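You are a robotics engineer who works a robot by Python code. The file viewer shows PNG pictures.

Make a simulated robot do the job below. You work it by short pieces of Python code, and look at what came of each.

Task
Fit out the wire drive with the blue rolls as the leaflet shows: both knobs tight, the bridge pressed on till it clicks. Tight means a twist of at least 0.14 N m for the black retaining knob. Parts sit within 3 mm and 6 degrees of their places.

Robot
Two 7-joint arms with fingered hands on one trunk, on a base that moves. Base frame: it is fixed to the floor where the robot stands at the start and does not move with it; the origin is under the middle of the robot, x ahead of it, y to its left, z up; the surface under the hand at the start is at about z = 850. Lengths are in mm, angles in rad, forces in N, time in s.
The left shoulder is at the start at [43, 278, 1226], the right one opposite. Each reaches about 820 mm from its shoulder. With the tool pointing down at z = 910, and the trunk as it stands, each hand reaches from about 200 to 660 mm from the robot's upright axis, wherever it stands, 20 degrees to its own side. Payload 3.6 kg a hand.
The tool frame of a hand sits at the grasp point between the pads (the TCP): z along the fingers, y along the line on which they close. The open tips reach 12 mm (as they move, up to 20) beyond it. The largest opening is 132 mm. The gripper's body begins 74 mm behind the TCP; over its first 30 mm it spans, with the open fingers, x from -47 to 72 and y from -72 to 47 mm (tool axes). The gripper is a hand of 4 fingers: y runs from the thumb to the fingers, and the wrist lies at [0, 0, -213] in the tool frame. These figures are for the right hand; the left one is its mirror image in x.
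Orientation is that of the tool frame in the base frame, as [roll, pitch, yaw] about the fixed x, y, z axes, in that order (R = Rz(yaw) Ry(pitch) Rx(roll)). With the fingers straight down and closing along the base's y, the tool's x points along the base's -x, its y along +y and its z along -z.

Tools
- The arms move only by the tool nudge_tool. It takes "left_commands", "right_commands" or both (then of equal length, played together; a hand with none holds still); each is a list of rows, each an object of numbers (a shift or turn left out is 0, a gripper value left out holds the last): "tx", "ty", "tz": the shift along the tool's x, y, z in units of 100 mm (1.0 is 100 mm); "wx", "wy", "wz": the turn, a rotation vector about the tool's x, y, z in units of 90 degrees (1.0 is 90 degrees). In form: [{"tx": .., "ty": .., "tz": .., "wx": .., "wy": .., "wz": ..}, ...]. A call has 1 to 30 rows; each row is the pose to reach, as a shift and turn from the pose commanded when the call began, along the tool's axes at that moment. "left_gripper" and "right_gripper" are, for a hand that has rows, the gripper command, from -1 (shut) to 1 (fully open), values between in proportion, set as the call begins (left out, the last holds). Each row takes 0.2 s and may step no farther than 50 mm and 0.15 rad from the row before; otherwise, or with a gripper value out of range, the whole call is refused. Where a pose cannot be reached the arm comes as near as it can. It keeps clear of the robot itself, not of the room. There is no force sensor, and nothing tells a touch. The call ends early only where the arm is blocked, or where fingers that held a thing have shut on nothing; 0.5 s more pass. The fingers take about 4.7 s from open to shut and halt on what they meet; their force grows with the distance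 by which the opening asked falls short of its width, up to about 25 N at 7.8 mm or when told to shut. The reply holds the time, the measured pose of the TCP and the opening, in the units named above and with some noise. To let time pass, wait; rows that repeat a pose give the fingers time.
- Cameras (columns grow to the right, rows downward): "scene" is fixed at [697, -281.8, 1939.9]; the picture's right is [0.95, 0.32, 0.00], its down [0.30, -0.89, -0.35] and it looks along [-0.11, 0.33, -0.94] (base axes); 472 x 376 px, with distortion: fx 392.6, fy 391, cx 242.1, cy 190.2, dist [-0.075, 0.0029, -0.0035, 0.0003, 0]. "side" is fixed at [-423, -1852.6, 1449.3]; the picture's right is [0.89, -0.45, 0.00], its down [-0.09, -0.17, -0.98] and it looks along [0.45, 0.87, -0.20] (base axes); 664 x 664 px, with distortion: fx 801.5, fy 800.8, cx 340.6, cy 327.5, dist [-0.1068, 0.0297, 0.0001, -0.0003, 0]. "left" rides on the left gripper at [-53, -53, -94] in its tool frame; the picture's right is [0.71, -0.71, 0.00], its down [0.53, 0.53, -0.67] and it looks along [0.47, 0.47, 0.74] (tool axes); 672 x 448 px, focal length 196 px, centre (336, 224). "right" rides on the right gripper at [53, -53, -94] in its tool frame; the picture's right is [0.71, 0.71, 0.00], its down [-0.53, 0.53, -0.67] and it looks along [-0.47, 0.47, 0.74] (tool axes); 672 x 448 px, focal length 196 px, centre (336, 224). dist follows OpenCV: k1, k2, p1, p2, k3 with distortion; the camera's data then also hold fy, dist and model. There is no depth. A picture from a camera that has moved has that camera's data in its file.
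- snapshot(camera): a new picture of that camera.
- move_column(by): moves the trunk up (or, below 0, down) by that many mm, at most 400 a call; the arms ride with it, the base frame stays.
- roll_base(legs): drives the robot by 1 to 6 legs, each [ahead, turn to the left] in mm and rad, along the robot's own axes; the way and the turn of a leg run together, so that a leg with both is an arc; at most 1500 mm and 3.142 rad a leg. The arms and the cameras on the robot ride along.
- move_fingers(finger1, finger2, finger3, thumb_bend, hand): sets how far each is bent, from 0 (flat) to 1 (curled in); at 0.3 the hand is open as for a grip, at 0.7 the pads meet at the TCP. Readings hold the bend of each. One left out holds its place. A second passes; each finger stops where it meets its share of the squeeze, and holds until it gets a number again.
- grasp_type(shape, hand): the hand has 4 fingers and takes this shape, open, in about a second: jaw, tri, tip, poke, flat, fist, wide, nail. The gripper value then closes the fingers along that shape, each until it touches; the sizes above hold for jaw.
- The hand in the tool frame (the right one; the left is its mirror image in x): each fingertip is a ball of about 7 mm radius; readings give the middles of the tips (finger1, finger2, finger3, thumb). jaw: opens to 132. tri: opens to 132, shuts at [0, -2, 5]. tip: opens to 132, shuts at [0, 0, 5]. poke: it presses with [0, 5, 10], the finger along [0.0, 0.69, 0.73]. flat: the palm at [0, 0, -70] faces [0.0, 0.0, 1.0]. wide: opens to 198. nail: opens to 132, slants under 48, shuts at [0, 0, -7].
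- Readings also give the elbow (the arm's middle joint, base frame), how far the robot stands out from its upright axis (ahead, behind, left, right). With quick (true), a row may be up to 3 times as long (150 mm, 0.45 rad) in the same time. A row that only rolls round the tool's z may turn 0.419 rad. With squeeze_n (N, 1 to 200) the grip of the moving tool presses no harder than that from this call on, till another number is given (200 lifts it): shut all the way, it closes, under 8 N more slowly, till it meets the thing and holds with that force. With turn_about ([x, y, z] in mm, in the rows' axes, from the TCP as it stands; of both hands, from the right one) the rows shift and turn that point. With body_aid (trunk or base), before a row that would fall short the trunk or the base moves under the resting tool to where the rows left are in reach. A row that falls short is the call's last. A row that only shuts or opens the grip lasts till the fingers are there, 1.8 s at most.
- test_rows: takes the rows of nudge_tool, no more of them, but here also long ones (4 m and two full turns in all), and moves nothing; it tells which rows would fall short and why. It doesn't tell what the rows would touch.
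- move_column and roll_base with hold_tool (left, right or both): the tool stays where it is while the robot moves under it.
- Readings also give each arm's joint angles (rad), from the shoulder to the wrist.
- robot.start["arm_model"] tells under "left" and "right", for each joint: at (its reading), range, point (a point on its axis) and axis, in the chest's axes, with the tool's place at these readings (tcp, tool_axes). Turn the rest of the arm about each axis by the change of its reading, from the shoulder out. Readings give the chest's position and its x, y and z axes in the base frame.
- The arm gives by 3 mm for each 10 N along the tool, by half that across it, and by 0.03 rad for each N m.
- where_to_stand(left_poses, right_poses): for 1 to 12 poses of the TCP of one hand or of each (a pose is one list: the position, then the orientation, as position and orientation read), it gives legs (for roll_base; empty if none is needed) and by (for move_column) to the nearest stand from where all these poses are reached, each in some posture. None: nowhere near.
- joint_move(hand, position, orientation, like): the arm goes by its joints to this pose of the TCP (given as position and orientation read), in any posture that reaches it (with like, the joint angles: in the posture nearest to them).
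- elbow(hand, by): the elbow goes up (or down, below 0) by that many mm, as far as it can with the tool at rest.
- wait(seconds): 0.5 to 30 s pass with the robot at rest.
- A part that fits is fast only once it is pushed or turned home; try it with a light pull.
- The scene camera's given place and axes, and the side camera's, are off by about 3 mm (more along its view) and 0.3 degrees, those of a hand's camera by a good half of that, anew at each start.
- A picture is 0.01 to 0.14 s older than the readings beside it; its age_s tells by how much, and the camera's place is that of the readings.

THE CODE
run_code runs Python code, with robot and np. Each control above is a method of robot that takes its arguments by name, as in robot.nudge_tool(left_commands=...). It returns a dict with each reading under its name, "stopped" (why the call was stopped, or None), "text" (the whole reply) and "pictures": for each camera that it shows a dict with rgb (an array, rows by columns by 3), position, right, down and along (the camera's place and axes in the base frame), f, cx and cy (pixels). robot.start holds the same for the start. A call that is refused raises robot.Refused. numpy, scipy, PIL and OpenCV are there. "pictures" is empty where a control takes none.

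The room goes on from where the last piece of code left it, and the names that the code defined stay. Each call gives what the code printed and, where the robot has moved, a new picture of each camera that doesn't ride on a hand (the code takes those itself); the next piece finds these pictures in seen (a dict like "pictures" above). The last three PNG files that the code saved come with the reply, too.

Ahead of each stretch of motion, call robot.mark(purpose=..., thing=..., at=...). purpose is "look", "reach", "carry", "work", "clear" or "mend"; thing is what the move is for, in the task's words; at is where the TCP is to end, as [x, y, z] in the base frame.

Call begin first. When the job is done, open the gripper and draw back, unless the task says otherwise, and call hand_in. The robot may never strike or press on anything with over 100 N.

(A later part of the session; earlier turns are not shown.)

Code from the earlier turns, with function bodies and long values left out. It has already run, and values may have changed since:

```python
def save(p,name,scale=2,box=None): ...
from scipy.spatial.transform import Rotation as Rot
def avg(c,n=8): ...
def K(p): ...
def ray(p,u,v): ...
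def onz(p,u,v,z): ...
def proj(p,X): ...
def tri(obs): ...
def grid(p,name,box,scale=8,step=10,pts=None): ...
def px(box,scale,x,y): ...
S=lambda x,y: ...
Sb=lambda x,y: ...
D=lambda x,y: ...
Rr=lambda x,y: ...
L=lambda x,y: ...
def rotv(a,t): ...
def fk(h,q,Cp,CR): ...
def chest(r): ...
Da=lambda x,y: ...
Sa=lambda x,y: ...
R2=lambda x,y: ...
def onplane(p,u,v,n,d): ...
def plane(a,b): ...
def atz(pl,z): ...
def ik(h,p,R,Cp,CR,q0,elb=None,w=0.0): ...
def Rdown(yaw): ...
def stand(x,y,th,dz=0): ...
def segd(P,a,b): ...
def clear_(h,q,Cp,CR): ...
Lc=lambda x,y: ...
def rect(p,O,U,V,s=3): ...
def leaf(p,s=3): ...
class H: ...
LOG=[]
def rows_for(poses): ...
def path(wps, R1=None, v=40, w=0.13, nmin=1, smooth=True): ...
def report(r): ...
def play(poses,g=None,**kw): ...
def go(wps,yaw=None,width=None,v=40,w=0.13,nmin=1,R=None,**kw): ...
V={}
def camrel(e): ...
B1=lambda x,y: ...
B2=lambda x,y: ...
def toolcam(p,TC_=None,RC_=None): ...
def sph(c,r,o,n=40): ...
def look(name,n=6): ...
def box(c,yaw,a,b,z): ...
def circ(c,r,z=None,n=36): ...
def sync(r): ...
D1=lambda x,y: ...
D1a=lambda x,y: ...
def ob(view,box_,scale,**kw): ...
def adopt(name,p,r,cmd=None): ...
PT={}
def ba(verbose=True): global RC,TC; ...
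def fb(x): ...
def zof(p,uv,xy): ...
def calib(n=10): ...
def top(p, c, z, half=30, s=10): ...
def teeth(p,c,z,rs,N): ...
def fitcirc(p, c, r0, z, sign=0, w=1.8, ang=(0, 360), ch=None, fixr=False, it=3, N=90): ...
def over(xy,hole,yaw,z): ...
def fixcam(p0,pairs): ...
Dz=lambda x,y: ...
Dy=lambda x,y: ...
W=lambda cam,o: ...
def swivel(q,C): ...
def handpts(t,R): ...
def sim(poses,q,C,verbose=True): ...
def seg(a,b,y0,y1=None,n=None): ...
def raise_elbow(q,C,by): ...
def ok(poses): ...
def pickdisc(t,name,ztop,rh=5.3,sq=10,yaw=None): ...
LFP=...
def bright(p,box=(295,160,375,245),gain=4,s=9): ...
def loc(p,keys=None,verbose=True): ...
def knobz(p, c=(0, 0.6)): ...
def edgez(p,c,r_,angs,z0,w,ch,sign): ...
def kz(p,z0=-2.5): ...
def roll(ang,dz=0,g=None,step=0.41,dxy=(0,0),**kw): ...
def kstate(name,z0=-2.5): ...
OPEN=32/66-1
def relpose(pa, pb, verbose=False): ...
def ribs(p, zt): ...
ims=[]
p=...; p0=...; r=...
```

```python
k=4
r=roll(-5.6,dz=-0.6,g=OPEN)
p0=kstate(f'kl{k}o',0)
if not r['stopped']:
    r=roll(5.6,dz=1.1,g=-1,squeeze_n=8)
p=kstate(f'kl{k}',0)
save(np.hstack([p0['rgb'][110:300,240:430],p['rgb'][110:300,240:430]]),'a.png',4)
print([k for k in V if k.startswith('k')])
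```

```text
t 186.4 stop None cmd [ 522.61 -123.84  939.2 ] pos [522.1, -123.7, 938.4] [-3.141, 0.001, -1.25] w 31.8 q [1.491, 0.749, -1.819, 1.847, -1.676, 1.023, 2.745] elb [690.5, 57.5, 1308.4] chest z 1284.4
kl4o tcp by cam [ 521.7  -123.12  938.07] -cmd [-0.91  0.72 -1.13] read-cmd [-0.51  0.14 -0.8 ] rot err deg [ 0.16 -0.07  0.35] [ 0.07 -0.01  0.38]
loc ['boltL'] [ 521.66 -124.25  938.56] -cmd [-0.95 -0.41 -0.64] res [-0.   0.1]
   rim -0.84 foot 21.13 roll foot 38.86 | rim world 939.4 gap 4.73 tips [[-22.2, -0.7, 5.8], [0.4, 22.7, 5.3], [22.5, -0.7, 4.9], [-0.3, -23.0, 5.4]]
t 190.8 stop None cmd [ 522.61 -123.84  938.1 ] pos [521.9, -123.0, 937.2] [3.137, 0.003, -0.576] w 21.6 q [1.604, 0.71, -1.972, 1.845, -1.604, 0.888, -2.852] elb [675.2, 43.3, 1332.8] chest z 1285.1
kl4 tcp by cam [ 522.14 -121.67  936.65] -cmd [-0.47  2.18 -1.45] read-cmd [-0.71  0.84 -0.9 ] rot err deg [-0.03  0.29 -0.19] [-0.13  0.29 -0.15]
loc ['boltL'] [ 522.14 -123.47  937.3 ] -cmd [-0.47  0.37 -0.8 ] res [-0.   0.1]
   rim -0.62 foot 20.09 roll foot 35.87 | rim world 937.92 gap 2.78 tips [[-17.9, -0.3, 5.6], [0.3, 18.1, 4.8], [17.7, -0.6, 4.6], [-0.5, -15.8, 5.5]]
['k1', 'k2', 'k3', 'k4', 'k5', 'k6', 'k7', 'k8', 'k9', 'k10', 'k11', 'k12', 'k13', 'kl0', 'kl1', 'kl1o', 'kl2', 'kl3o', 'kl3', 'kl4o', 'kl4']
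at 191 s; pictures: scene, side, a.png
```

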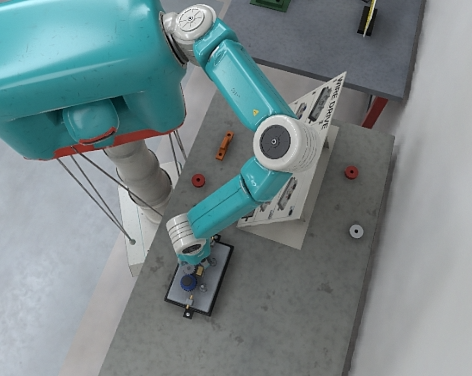

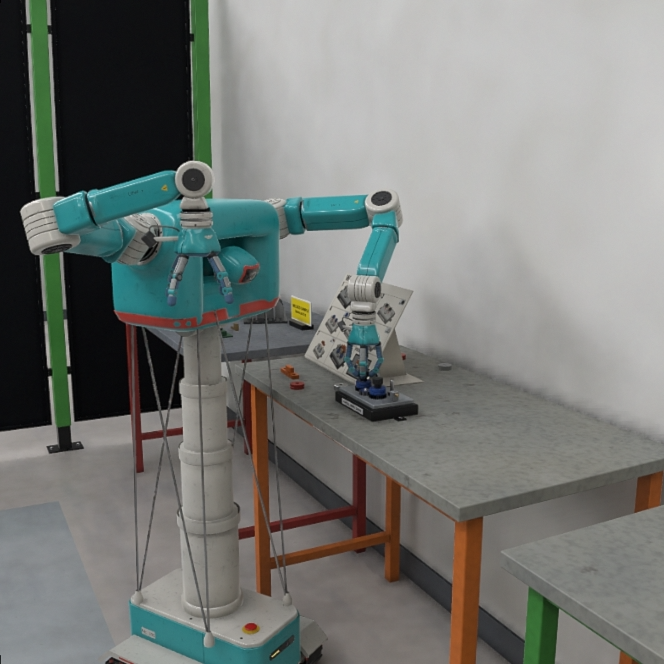

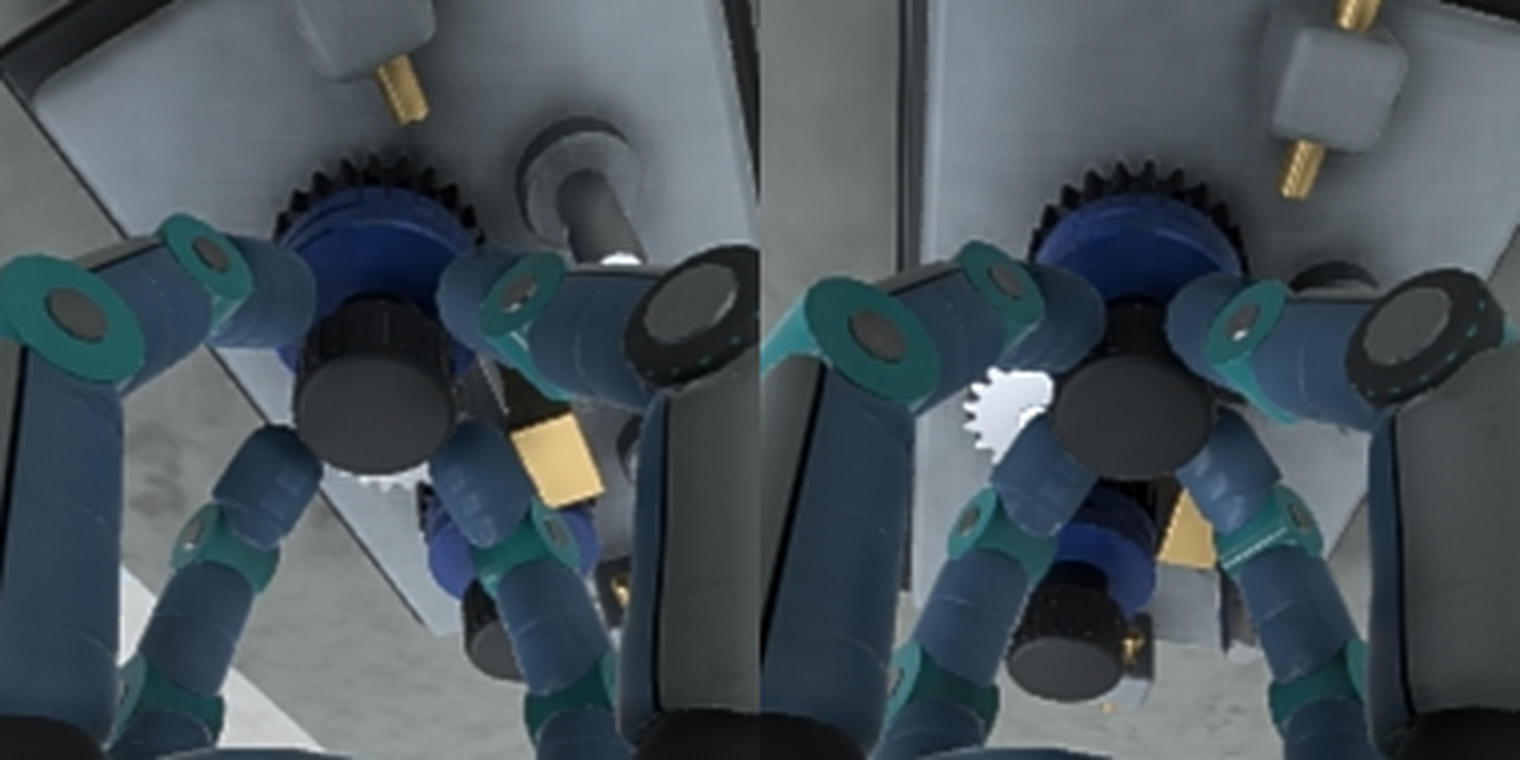

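```python
k=5
r=roll(-5.6,dz=-0.7,g=OPEN)
p0=kstate(f'kl{k}o',0.5)
if not r['stopped']:
    r=roll(5.3,dz=0.8,g=-1,squeeze_n=8)
p=kstate(f'kl{k}',0.5)
save(np.hstack([p0['rgb'][110:300,240:430],p['rgb'][110:300,240:430]]),'a.png',4)
for n in ['k%d'%i for i in range(1,14)]:
    q=V[n]; print(n,q['cmd'],round(np.degrees(np.arctan2(q['cmdR'][1,0],q['cmdR'][0,0])),1),np.degrees(Rot.from_matrix(q['Rt']@q['cmdR'].T).as_rotvec()),q['tips'].tolist())
```

```text
t 195.1 stop None cmd [ 522.61 -123.84  938.8 ] pos [522.9, -125.0, 939.1] [3.139, -0.002, -1.257] w 32.0 q [1.496, 0.749, -1.829, 1.847, -1.672, 1.011, 2.737] elb [688.9, 57.7, 1308.6] chest z 1285.2
kl5o tcp by cam [ 522.62 -123.57  937.65] -cmd [ 0.01  0.27 -1.15] read-cmd [ 0.29 -1.16  0.3 ] rot err deg [0.07 0.22 0.01] [-0.15  0.11 -0.02]
loc ['boltL'] [ 522.07 -123.94  938.58] -cmd [-0.54 -0.1  -0.22] res [-0.1  0. ]
   rim 0.06 foot 22.02 roll foot 38.35 | rim world 938.52 gap 3.33 tips [[-22.2, -0.2, 5.7], [1.0, 22.4, 4.5], [23.2, -0.9, 5.1], [0.1, -21.9, 4.8]]
t 199.2 stop None cmd [ 522.61 -123.84  938.  ] pos [521.3, -123.5, 938.3] [3.141, 0.001, -0.273] w 22.8 q [1.599, 0.714, -1.96, 1.847, -1.609, 0.902, -2.546] elb [675.1, 43.8, 1333.0] chest z 1284.6
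kl5 tcp by cam [ 521.67 -124.    937.81] -cmd [-0.94 -0.16 -0.19] read-cmd [-1.31  0.34  0.3 ] rot err deg [0.11 0.1  0.1 ] [-0.02  0.06  0.03]
loc ['boltL'] [ 521.98 -123.78  938.08] -cmd [-0.63  0.07  0.08] res [0. 0.]
   rim 0.66 foot 22.14 roll foot 37.11 | rim world 937.42 gap 1.97 tips [[-16.9, 0.1, 5.3], [0.0, 18.3, 5.2], [16.5, -0.4, 3.0], [0.0, -16.6, 3.3]]
k1 [666.83 -63.16 891.  ] 172.0 [-0.02  0.17  0.16] [[-29.2, -0.7, 6.1], [-1.1, 27.2, 5.2], [28.1, -0.4, 6.3], [-0.3, -28.1, 6.2]]
k2 [665.9 -61.2 871.8] 172.0 [0.22 0.2  0.1 ] [[-29.2, -0.7, 6.1], [-1.1, 27.2, 5.2], [28.1, -0.4, 6.3], [-0.3, -28.1, 6.2]]
k3 [665.9 -61.2 871.8] 172.0 [0.03 0.23 0.17] [[-17.0, 0.0, 5.7], [0.7, 16.9, 3.6], [16.4, 0.4, 4.4], [0.4, -16.5, 3.3]]
k4 [ 522.39 -195.53  945.5 ] -55.0 [-0.04 -0.23  0.22] [[-17.0, 0.0, 5.7], [0.7, 16.9, 3.6], [16.4, 0.4, 4.4], [0.4, -16.5, 3.3]]
k5 [ 522.29 -196.08  938.5 ] -55.0 [-0.11 -0.13  0.1 ] [[-15.7, -0.2, 5.0], [0.2, 17.4, 5.0], [16.5, 0.0, 4.6], [0.4, -16.5, 3.3]]
k6 [ 522.29 -196.08  937.5 ] -15.9 [-0.09 -0.06 -0.25] [[-15.7, -0.2, 5.0], [0.2, 17.4, 5.0], [16.5, 0.0, 4.6], [0.4, -16.5, 3.3]]
k7 [ 522.29 -196.08  939.  ] -55.0 [-0.02  0.1  -0.02] [[-22.5, -0.1, 4.9], [0.7, 22.0, 4.7], [23.2, -0.6, 4.4], [0.0, -21.6, 5.1]]
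k8 [ 522.29 -196.08  937.9 ] -15.9 [ 0.07 -0.01 -0.15] [[-16.6, 0.4, 5.3], [-0.2, 17.0, 5.3], [17.0, 0.2, 4.8], [0.0, -15.7, 3.1]]
k9 [ 522.39 -196.68  937.9 ] -15.9 [0.29 0.28 0.08] [[-17.6, 0.6, 5.6], [0.0, 18.2, 4.6], [17.6, -0.2, 5.7], [0.3, -16.4, 4.9]]
k10 [ 522.39 -196.68  937.9 ] -15.9 [ 0.25  0.05 -0.14] [[-17.1, -0.7, 4.7], [-0.5, 17.5, 4.6], [17.4, 0.3, 5.1], [0.1, -16.4, 4.9]]
k11 [ 522.39 -196.68  937.3 ] -15.9 [0.07 0.14 0.34] [[-17.5, 0.1, 5.3], [0.0, 16.6, 4.7], [15.5, -0.4, 5.4], [0.4, -17.1, 5.0]]
k12 [ 522.39 -196.68  937.3 ] -23.9 [0.09 0.26 1.02] [[-17.2, 0.5, 5.2], [0.4, 14.8, 4.5], [15.5, -0.4, 5.4], [-0.5, -17.7, 4.6]]
k13 [ 522.39 -196.68  937.3 ] -23.9 [0.24 0.26 0.21] [[-25.5, 0.1, 4.8], [0.2, 26.0, 5.7], [25.0, 0.5, 5.1], [0.3, -25.2, 5.1]]
at 199 s; pictures: scene, side, a.png
```

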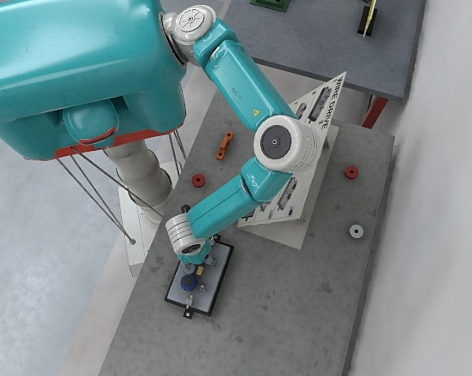

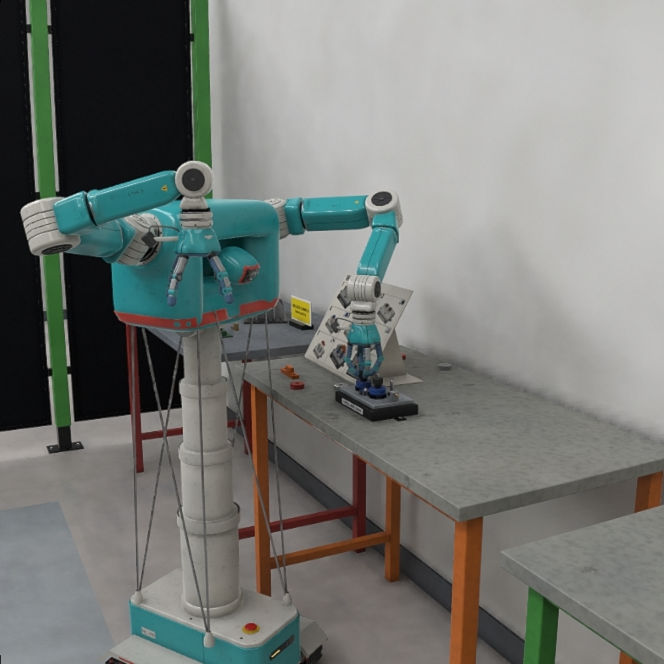

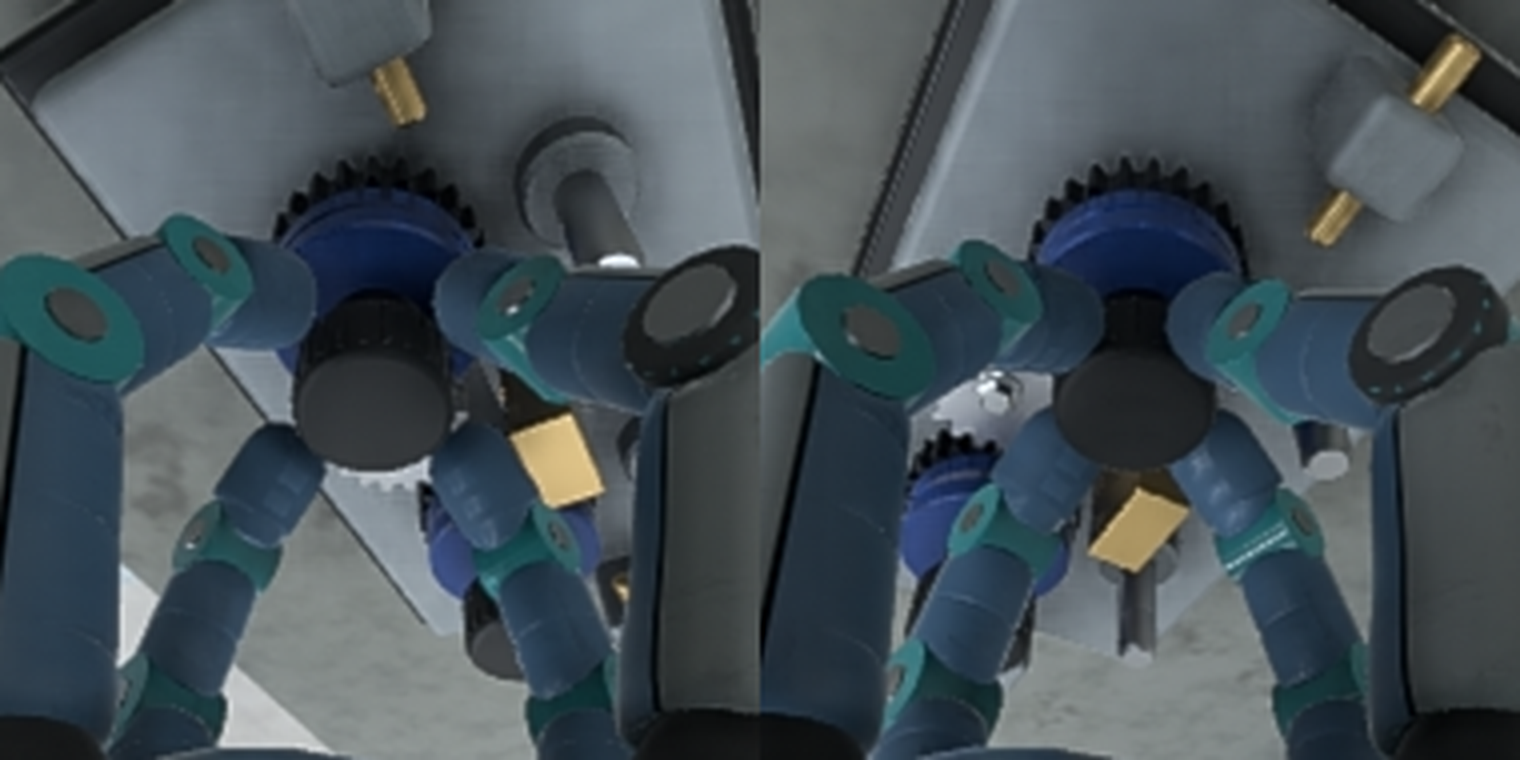

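```python
for n in ['k5','k6','k8','k9','k10','k11','k12','k13']:
    p=V[n]
    if 'ptb' not in p: loc(p)
    a,b=kz(p,0 if n not in('k5','k6') else -2.5); zr=p['ptb'][2]-912
    rf=edgez(p,(0,.6),20,np.linspace(200,250,15),zr+12.5,3,[-1,-1,2],-1)
    print(n,a,b,rf,round(p['ptb'][2]-a,2),round(rf-b-13,2))
r=roll(0.14,g=-1,squeeze_n=13,step=0.06)
p=kstate('kl6',0.5)
print(relpose(V['kl5'],V['kl6']))
save(np.hstack([V['kl5']['rgb'][110:300,240:430],p['rgb'][110:300,240:430]]),'a.png',4)
```

```text
k5 -2.73 19.4 38.82 941.64 6.42
k6 -2.75 19.56 38.12 941.12 5.56
k8 -2.4 19.38 35.94 939.61 3.56
k9 -1.43 20.66 36.81 938.95 3.15
k10 -1.14 21.12 36.59 937.91 2.47
k11 0.79 23.49 38.62 936.23 2.13
k12 0.63 23.12 38.21 936.65 2.09
k13 -0.14 22.02 36.63 937.39 1.61
t 200.5 stop None cmd [ 522.61 -123.84  938.  ] pos [521.3, -123.5, 938.1] [-3.14, 0.001, -0.398] w 22.5 q [1.597, 0.714, -1.957, 1.845, -1.606, 0.906, -2.677] elb [675.1, 43.8, 1333.0] chest z 1284.7
kl6 tcp by cam [ 522.36 -122.47  936.96] -cmd [-0.26  1.37 -1.04] read-cmd [-1.31  0.34  0.1 ] rot err deg [0.09 0.07 0.85] [0.11 0.02 0.89]
loc ['boltL'] [ 521.99 -123.66  937.65] -cmd [-0.63  0.19 -0.35] res [-0.  0.]
   rim 0.84 foot 22.04 roll foot 37.04 | rim world 936.81 gap 2.0 tips [[-15.9, -0.6, 4.8], [-0.5, 16.6, 5.0], [16.5, -0.4, 3.0], [0.0, -16.6, 3.3]]
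(array([-0.12,  0.09, -0.1 ]), array([0.13, 0.03, 0.77]))
at 201 s; pictures: scene, side, a.png
```

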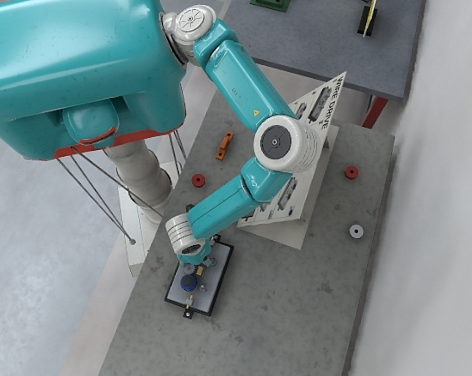

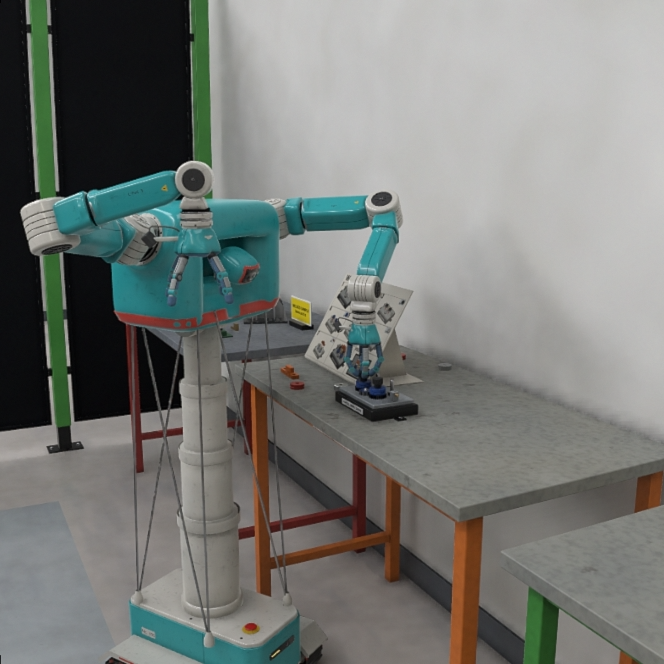

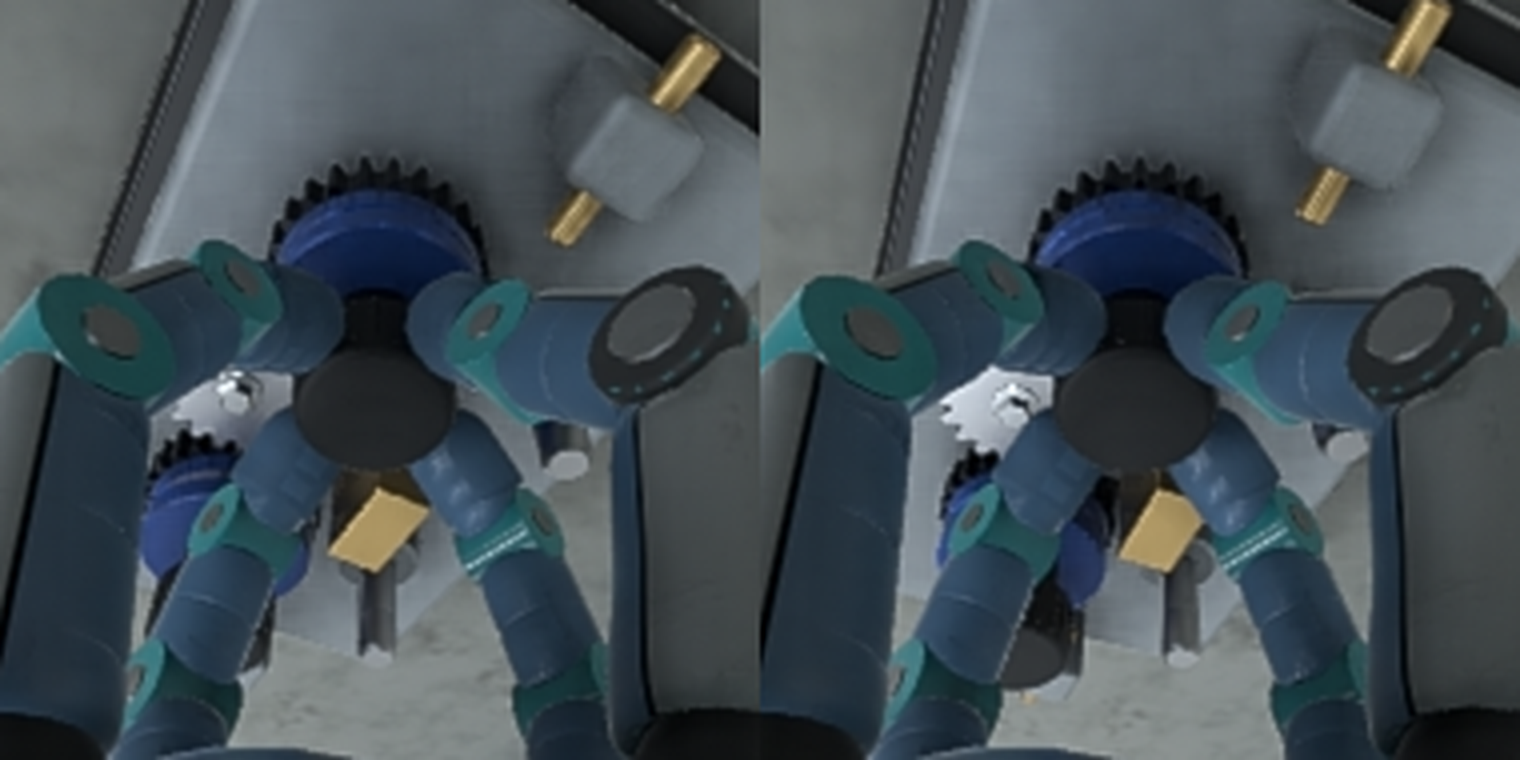

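```python
robot.mark(purpose='clear',thing='black retaining knob (left)',at=H.p.tolist())
r=play([(H.p,H.R)],g=38/66-1)
p=kstate('kl7',0.5)
d=relpose(V['kl6'],V['kl7']); print(d,'torque',np.radians(d[1][2])/0.03)
print('first knob',relpose(V['k12'],V['k13']))
save(p['rgb'],'a.png',2)
```

```text
t 201.8 stop None cmd [ 522.61 -123.84  938.  ] pos [521.8, -123.8, 937.7] [-3.139, 0.003, -0.41] w 38.1 q [1.597, 0.712, -1.958, 1.845, -1.606, 0.906, -2.69] elb [675.3, 45.8, 1329.1] chest z 1284.6
kl7 tcp by cam [ 521.6  -123.43  937.33] -cmd [-1.01  0.41 -0.67] read-cmd [-0.81  0.04 -0.3 ] rot err deg [0.21 0.04 0.1 ] [0.2 0.1 0.2]
loc ['boltL'] [ 522.04 -123.56  937.69] -cmd [-0.57  0.29 -0.31] res [ 0. -0.]
   rim 0.17 foot 20.9 roll foot 36.29 | rim world 937.52 gap 2.39 tips [[-25.0, 0.5, 5.0], [0.5, 24.5, 5.6], [25.4, 0.0, 5.1], [0.1, -24.6, 4.4]]
(array([ 0.25,  0.36, -0.45]), array([ 0.04,  0.01, -0.68])) torque -0.39327459121265534
first knob (array([-0.1 ,  0.54, -0.05]), array([ 0.05, -0.  , -0.75]))
at 202 s; pictures: scene, side, a.png
```

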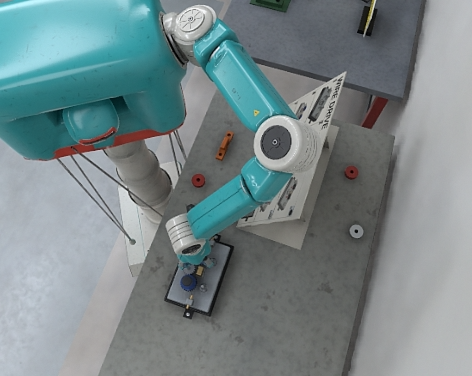

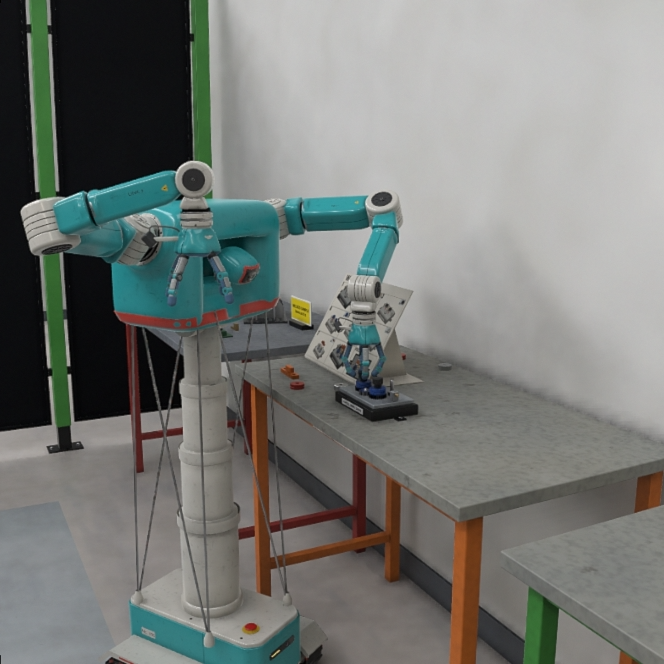

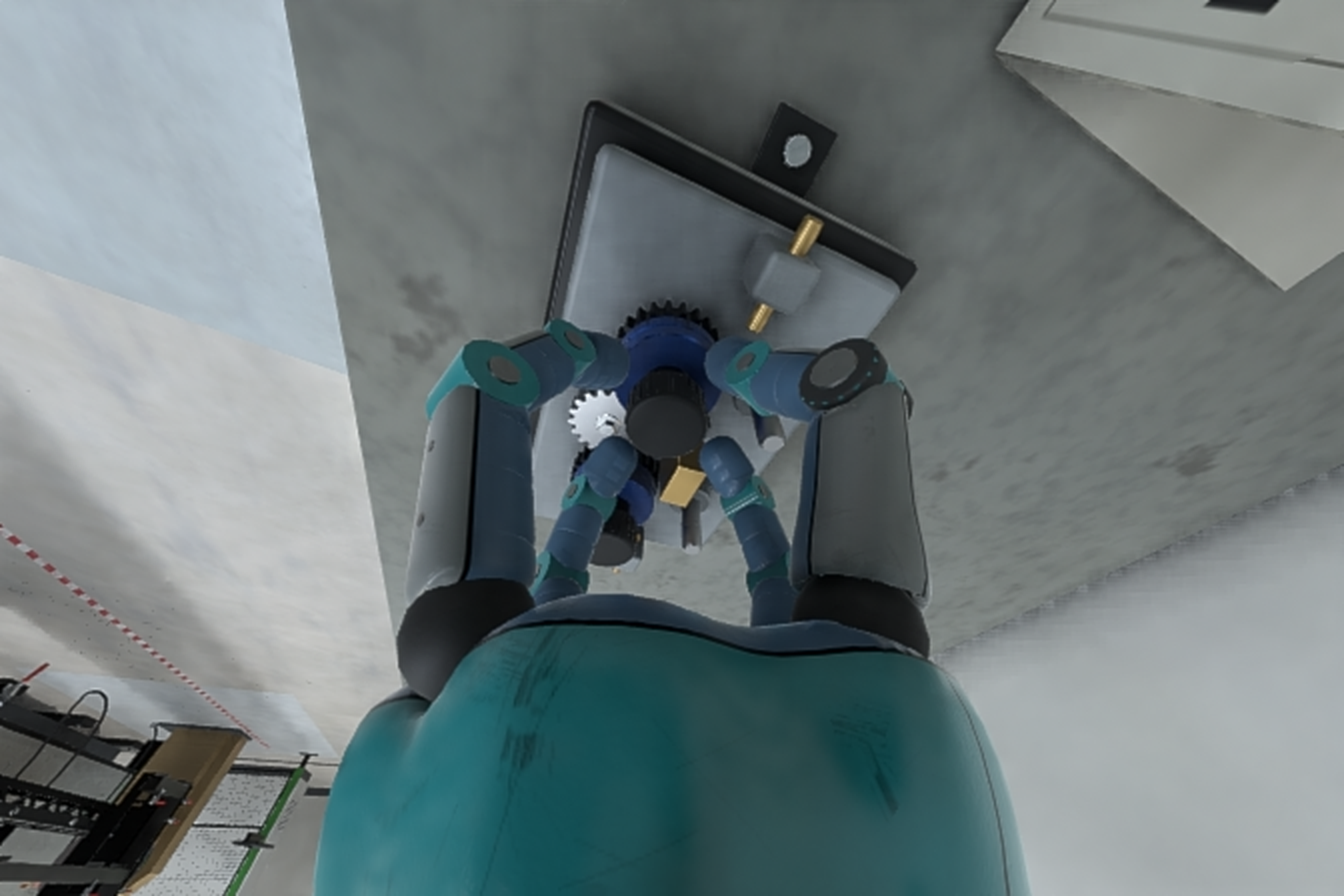

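```python
import os,glob
print(os.getcwd(),sorted(glob.glob('*.png')))
print(list(V.keys()))
print(LFP.shape, LFP.min(0), LFP.max(0))
save(robot.start['pictures']['scene']['rgb'],'b.png',3)
print({k:np.round(v,1).tolist() for k,v in PT.items()})
```

```text
/workdir/runs/start0 ['a.png', 'b.png', 'c.png', 'left.png', 'right.png', 'scene.png']
['b1', 'b2', 'b3', 'b4', 'b5', 'd1', 'd2', 'd3', 's0', 's1', 's2', 'd4', 'd5', 'd6', 'd7', 'g1', 'g2', 'g3', 'g4', 'e1', 'e2', 'e3', 'e4', 'e5', 'e6', 'e7', 'h1', 'h2', 'h3', 'h4', 'h5', 'h6', 'h7', 'i1', 'i2a', 'i2b', 'i3', 'i4', 'i5', 'j1', 'j2a', 'j2b', 'j3', 'j4', 'j5', 'j6', 'k1', 'k2', 'k3', 'k4', 'k5', 'k6', 'k7', 'k8', 'k9', 'k10', 'k11', 'k12', 'k13', 'm1', 'm2', 'm3', 'm4', 'kl0', 'kl1', 'kl1o', 'kl2', 'kl3o', 'kl3', 'kl4o', 'kl4', 'kl5o', 'kl5', 'kl6', 'kl7']
(1763, 3) [588.  -7. 850.] [ 753.  415. 1114.]
{'BR': [562.9, -196.1, 927.1], 'FL': [522.0, -123.9, 922.0], 'FR': [521.9, -196.0, 922.0], 'bh0': [469.9, 198.0, 861.5], 'bh1': [473.7, 269.7, 861.5], 'boltL': [542.1, -48.8, 858.1], 'br0': [542.7, 151.0, 884.9], 'br1': [532.2, 145.9, 884.9], 'br2': [522.5, 165.6, 884.9], 'br3': [533.3, 170.9, 884.9], 'cBR': [600.9, -259.3, 873.6], 'cFL': [472.0, -61.1, 873.6], 'g1': [479.1, 352.8, 857.8], 'hex': [508.5, -159.7, 902.6], 'i0': [536.1, -171.3, 897.3], 'i1': [536.1, -148.9, 897.3], 'i3': [548.8, -171.4, 897.3], 'p0': [533.2, -173.1, 897.3], 'p1': [533.2, -147.0, 897.3], 'p2': [551.6, -147.1, 897.2], 'p3': [551.7, -173.2, 897.2], 'red': [435.5, 98.2, 863.5], 't0': [511.8, 109.2, 884.9], 't1': [502.7, 101.8, 884.9], 't2': [488.5, 118.4, 884.9], 't3': [497.6, 126.2, 884.9], 'u1': [502.6, 101.8, 850.0], 'BL': [563.1, -124.0, 927.1], 'knob2': [666.5, -61.3, 872.3], 'boltR': [542.1, -272.2, 856.3], 'knob1': [431.7, -1.8, 872.9]}
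at 202 s; pictures: b.png
```

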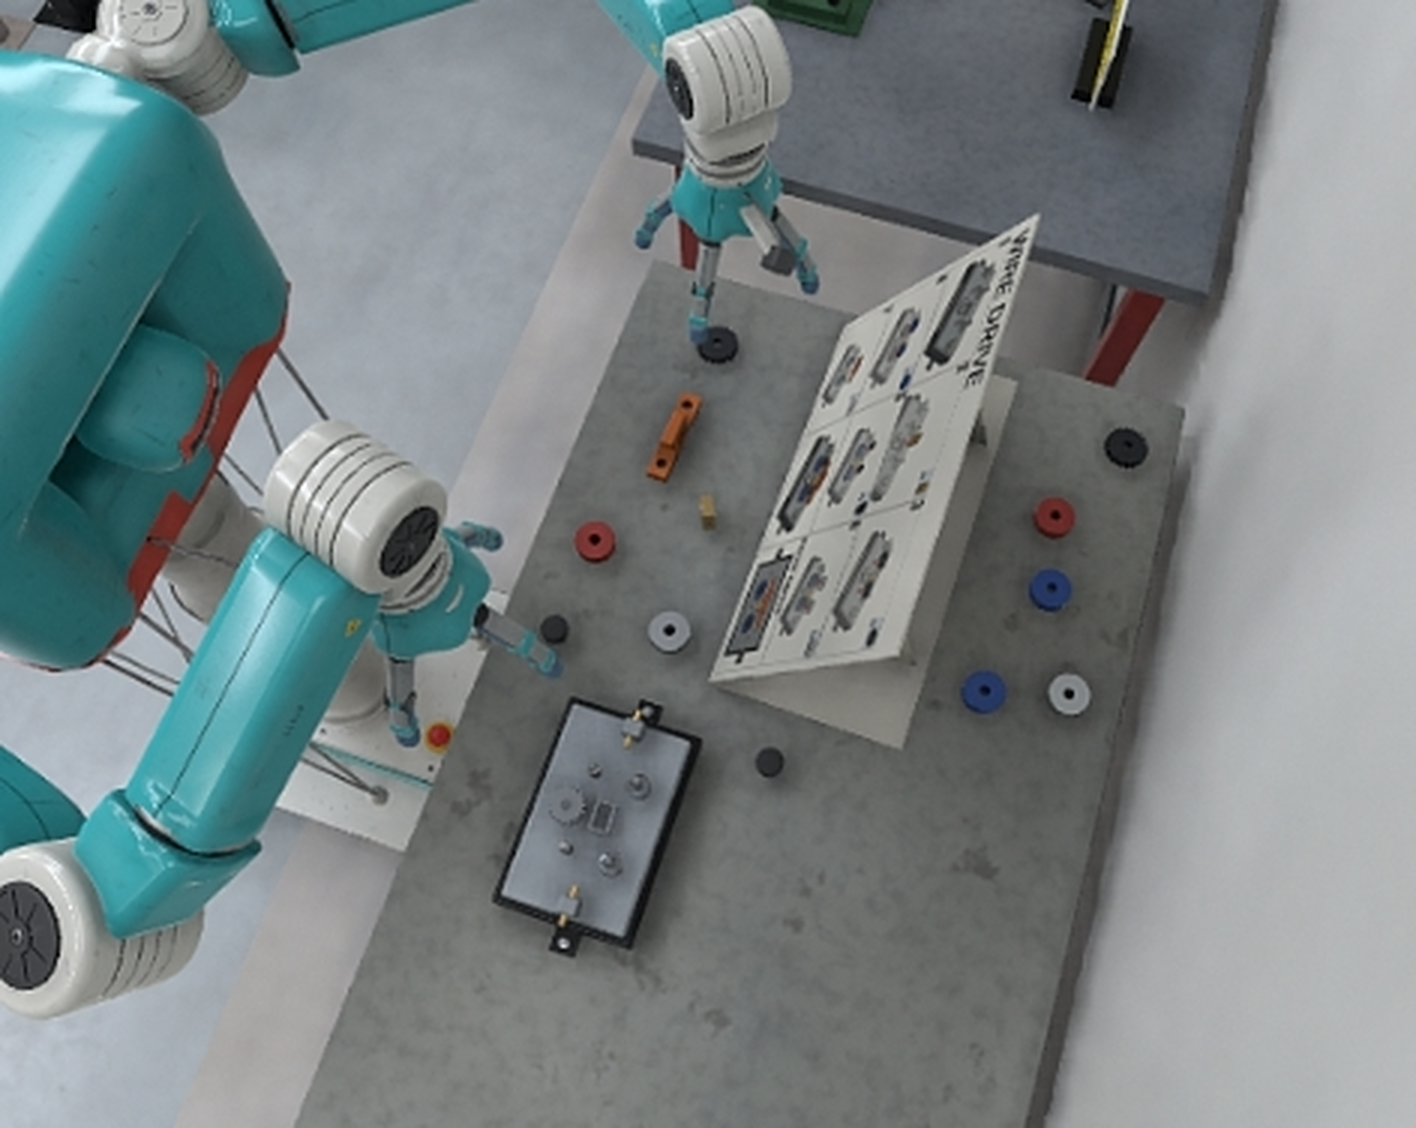

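```python
O=np.array([753,411,1114.]);U=np.array([741,-7,1114.])-O;Vv=np.array([600,415,850.])-O
sc=[]
for n,p in V.items():
    for tag,(a,b) in dict(p6=(0.83,0.55),p7=(0.17,0.83),p8=(0.5,0.83),p9=(0.83,0.83)).items():
        X=O+a*U+b*Vv
        if (X-p['position'])@p['along']<20 or (p['position']-X)@np.cross(Vv,U)*np.sign(np.cross(Vv,U)[2])<0: continue
        uv=proj(p,np.array([X,X+U*0.01,X+Vv*0.01]))
        if 20<uv[0,0]<650 and 20<uv[0,1]<430 and (uv[0,1]<150 or abs(uv[0,0]-336)>170):
            sc.append((tag,n,round(float(np.linalg.svd(uv[1:]-uv[0])[1][1]),2),uv[0].round()))
for tag in ['p6','p7','p8','p9']: print(sorted([s for s in sc if s[0]==tag],key=lambda s:-s[2])[:5])
```

```text
[('p6', 'b1', 4.94, array([47., 24.])), ('p6', 's1', 4.92, array([48., 26.])), ('p6', 'i5', 1.92, array([105., 365.])), ('p6', 'i4', 1.9, array([107., 364.])), ('p6', 'i3', 1.89, array([125., 338.]))]
[('p7', 's0', 1.82, array([243.,  88.])), ('p7', 'e3', 1.33, array([579., 333.])), ('p7', 'e4', 1.33, array([580., 333.])), ('p7', 'e2', 1.31, array([576., 328.])), ('p7', 'e1', 1.28, array([569., 320.]))]
[('p8', 'g3', 4.49, array([ 74., 319.])), ('p8', 'g2', 4.48, array([ 75., 319.])), ('p8', 'g1', 3.75, array([115., 290.])), ('p8', 'g4', 3.73, array([121., 286.])), ('p8', 'e3', 1.72, array([522., 318.]))]
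[('p9', 'b4', 8.07, array([ 51., 165.])), ('p9', 'b3', 6.35, array([107., 144.])), ('p9', 'b2', 6.07, array([115.,  87.])), ('p9', 's2', 5.92, array([119.,  91.])), ('p9', 'm2', 4.11, array([ 93., 300.]))]
at 202 s; pictures: none, as the robot has not moved
```

```python
save(rect(V['s0'],O,U,Vv,3),'a.png',1)
save(rect(V['b1'],O,U,Vv,3),'b.png',1)
save(rect(V['g4'],O,U,Vv,3),'c.png',1)
```

```text
at 202 s; pictures: a.png, b.png, c.png
```

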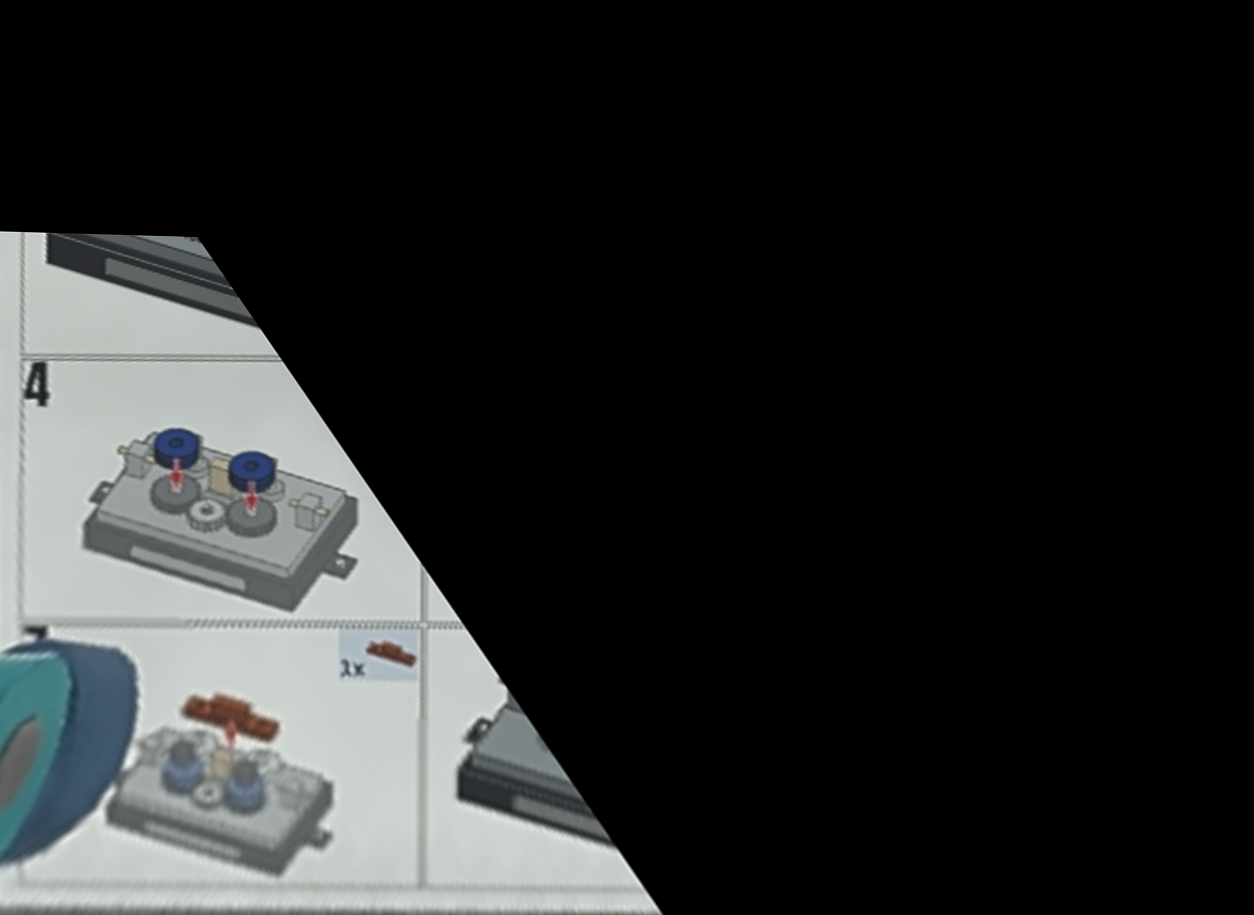

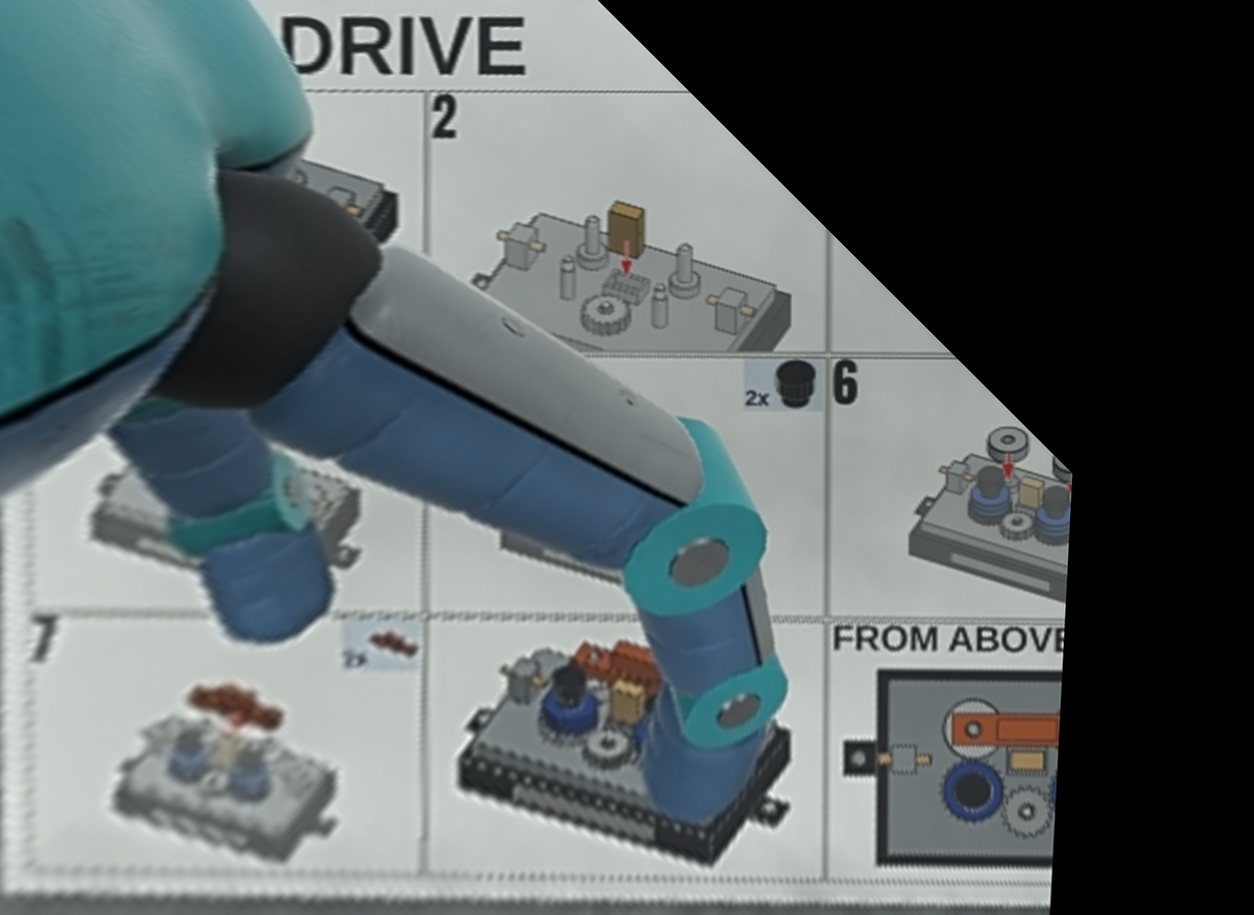

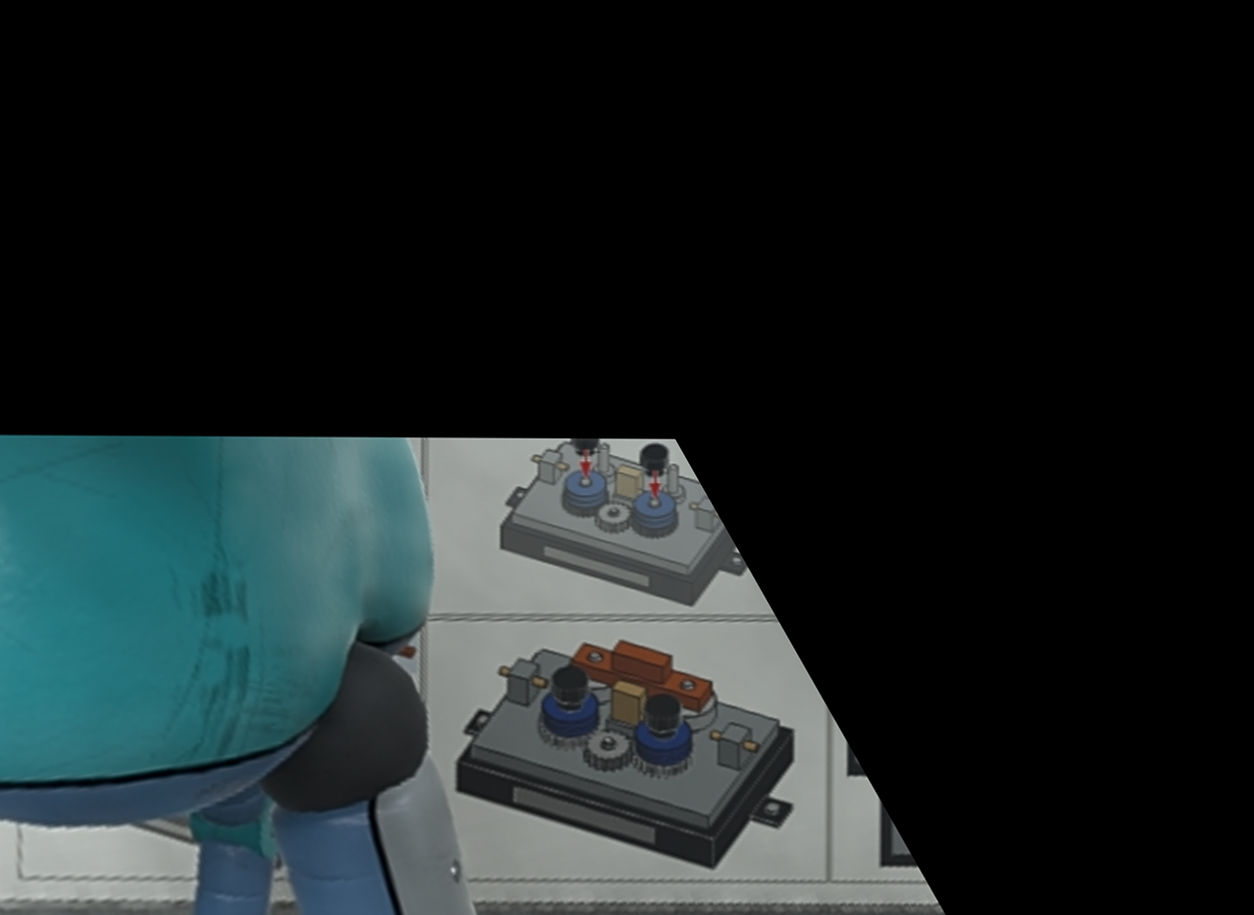

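```python
for nm,c0 in (('grey2',(918,91)),('grey1',(537,33))):
    print(nm)
    ims=[]
    for n,p in V.items():
        X=np.r_[c0,863.]
        d=np.linalg.norm(X-p['position'])
        if (X-p['position'])@p['along']<20 or d>230: continue
        uv=proj(p,X)[0]
        if 20<uv[0]<650 and 20<uv[1]<430 and (uv[1]<160 or abs(uv[0]-336)>130):
            try:
                f=fitcirc(p,c0,5.3,863,1,w=3); print(n,round(d),uv.round(),f,p['cmd']); ims.append(top(p,c0,863,30,4))
            except Exception as e: pass
    save(np.hstack(ims[:7]),'a.png' if nm=='grey2' else 'b.png',1)
for n in ['i1','i2a','i2b','j1','j2a','j2b','i3','i4','i5','j3','j4','j5','j6']: print(n,V[n]['cmd'],round(np.degrees(np.arctan2(V[n]['cmdR'][1,0],V[n]['cmdR'][0,0])),1))
for l in LOG[-24:]: print(l['p'],l['r']['left_joint angles'],l['r']['left_elbow'],l['r']['left_width'])
```

```text
grey2
Traceback (most recent call last):
  File "code93", line 13, in <module>
    save(np.hstack(ims[:7]),'a.png' if nm=='grey2' else 'b.png',1)
         ~~~~~~~~~^^^^^^^^^
ValueError: need at least one array to concatenate
at 202 s; pictures: none, as the robot has not moved
```

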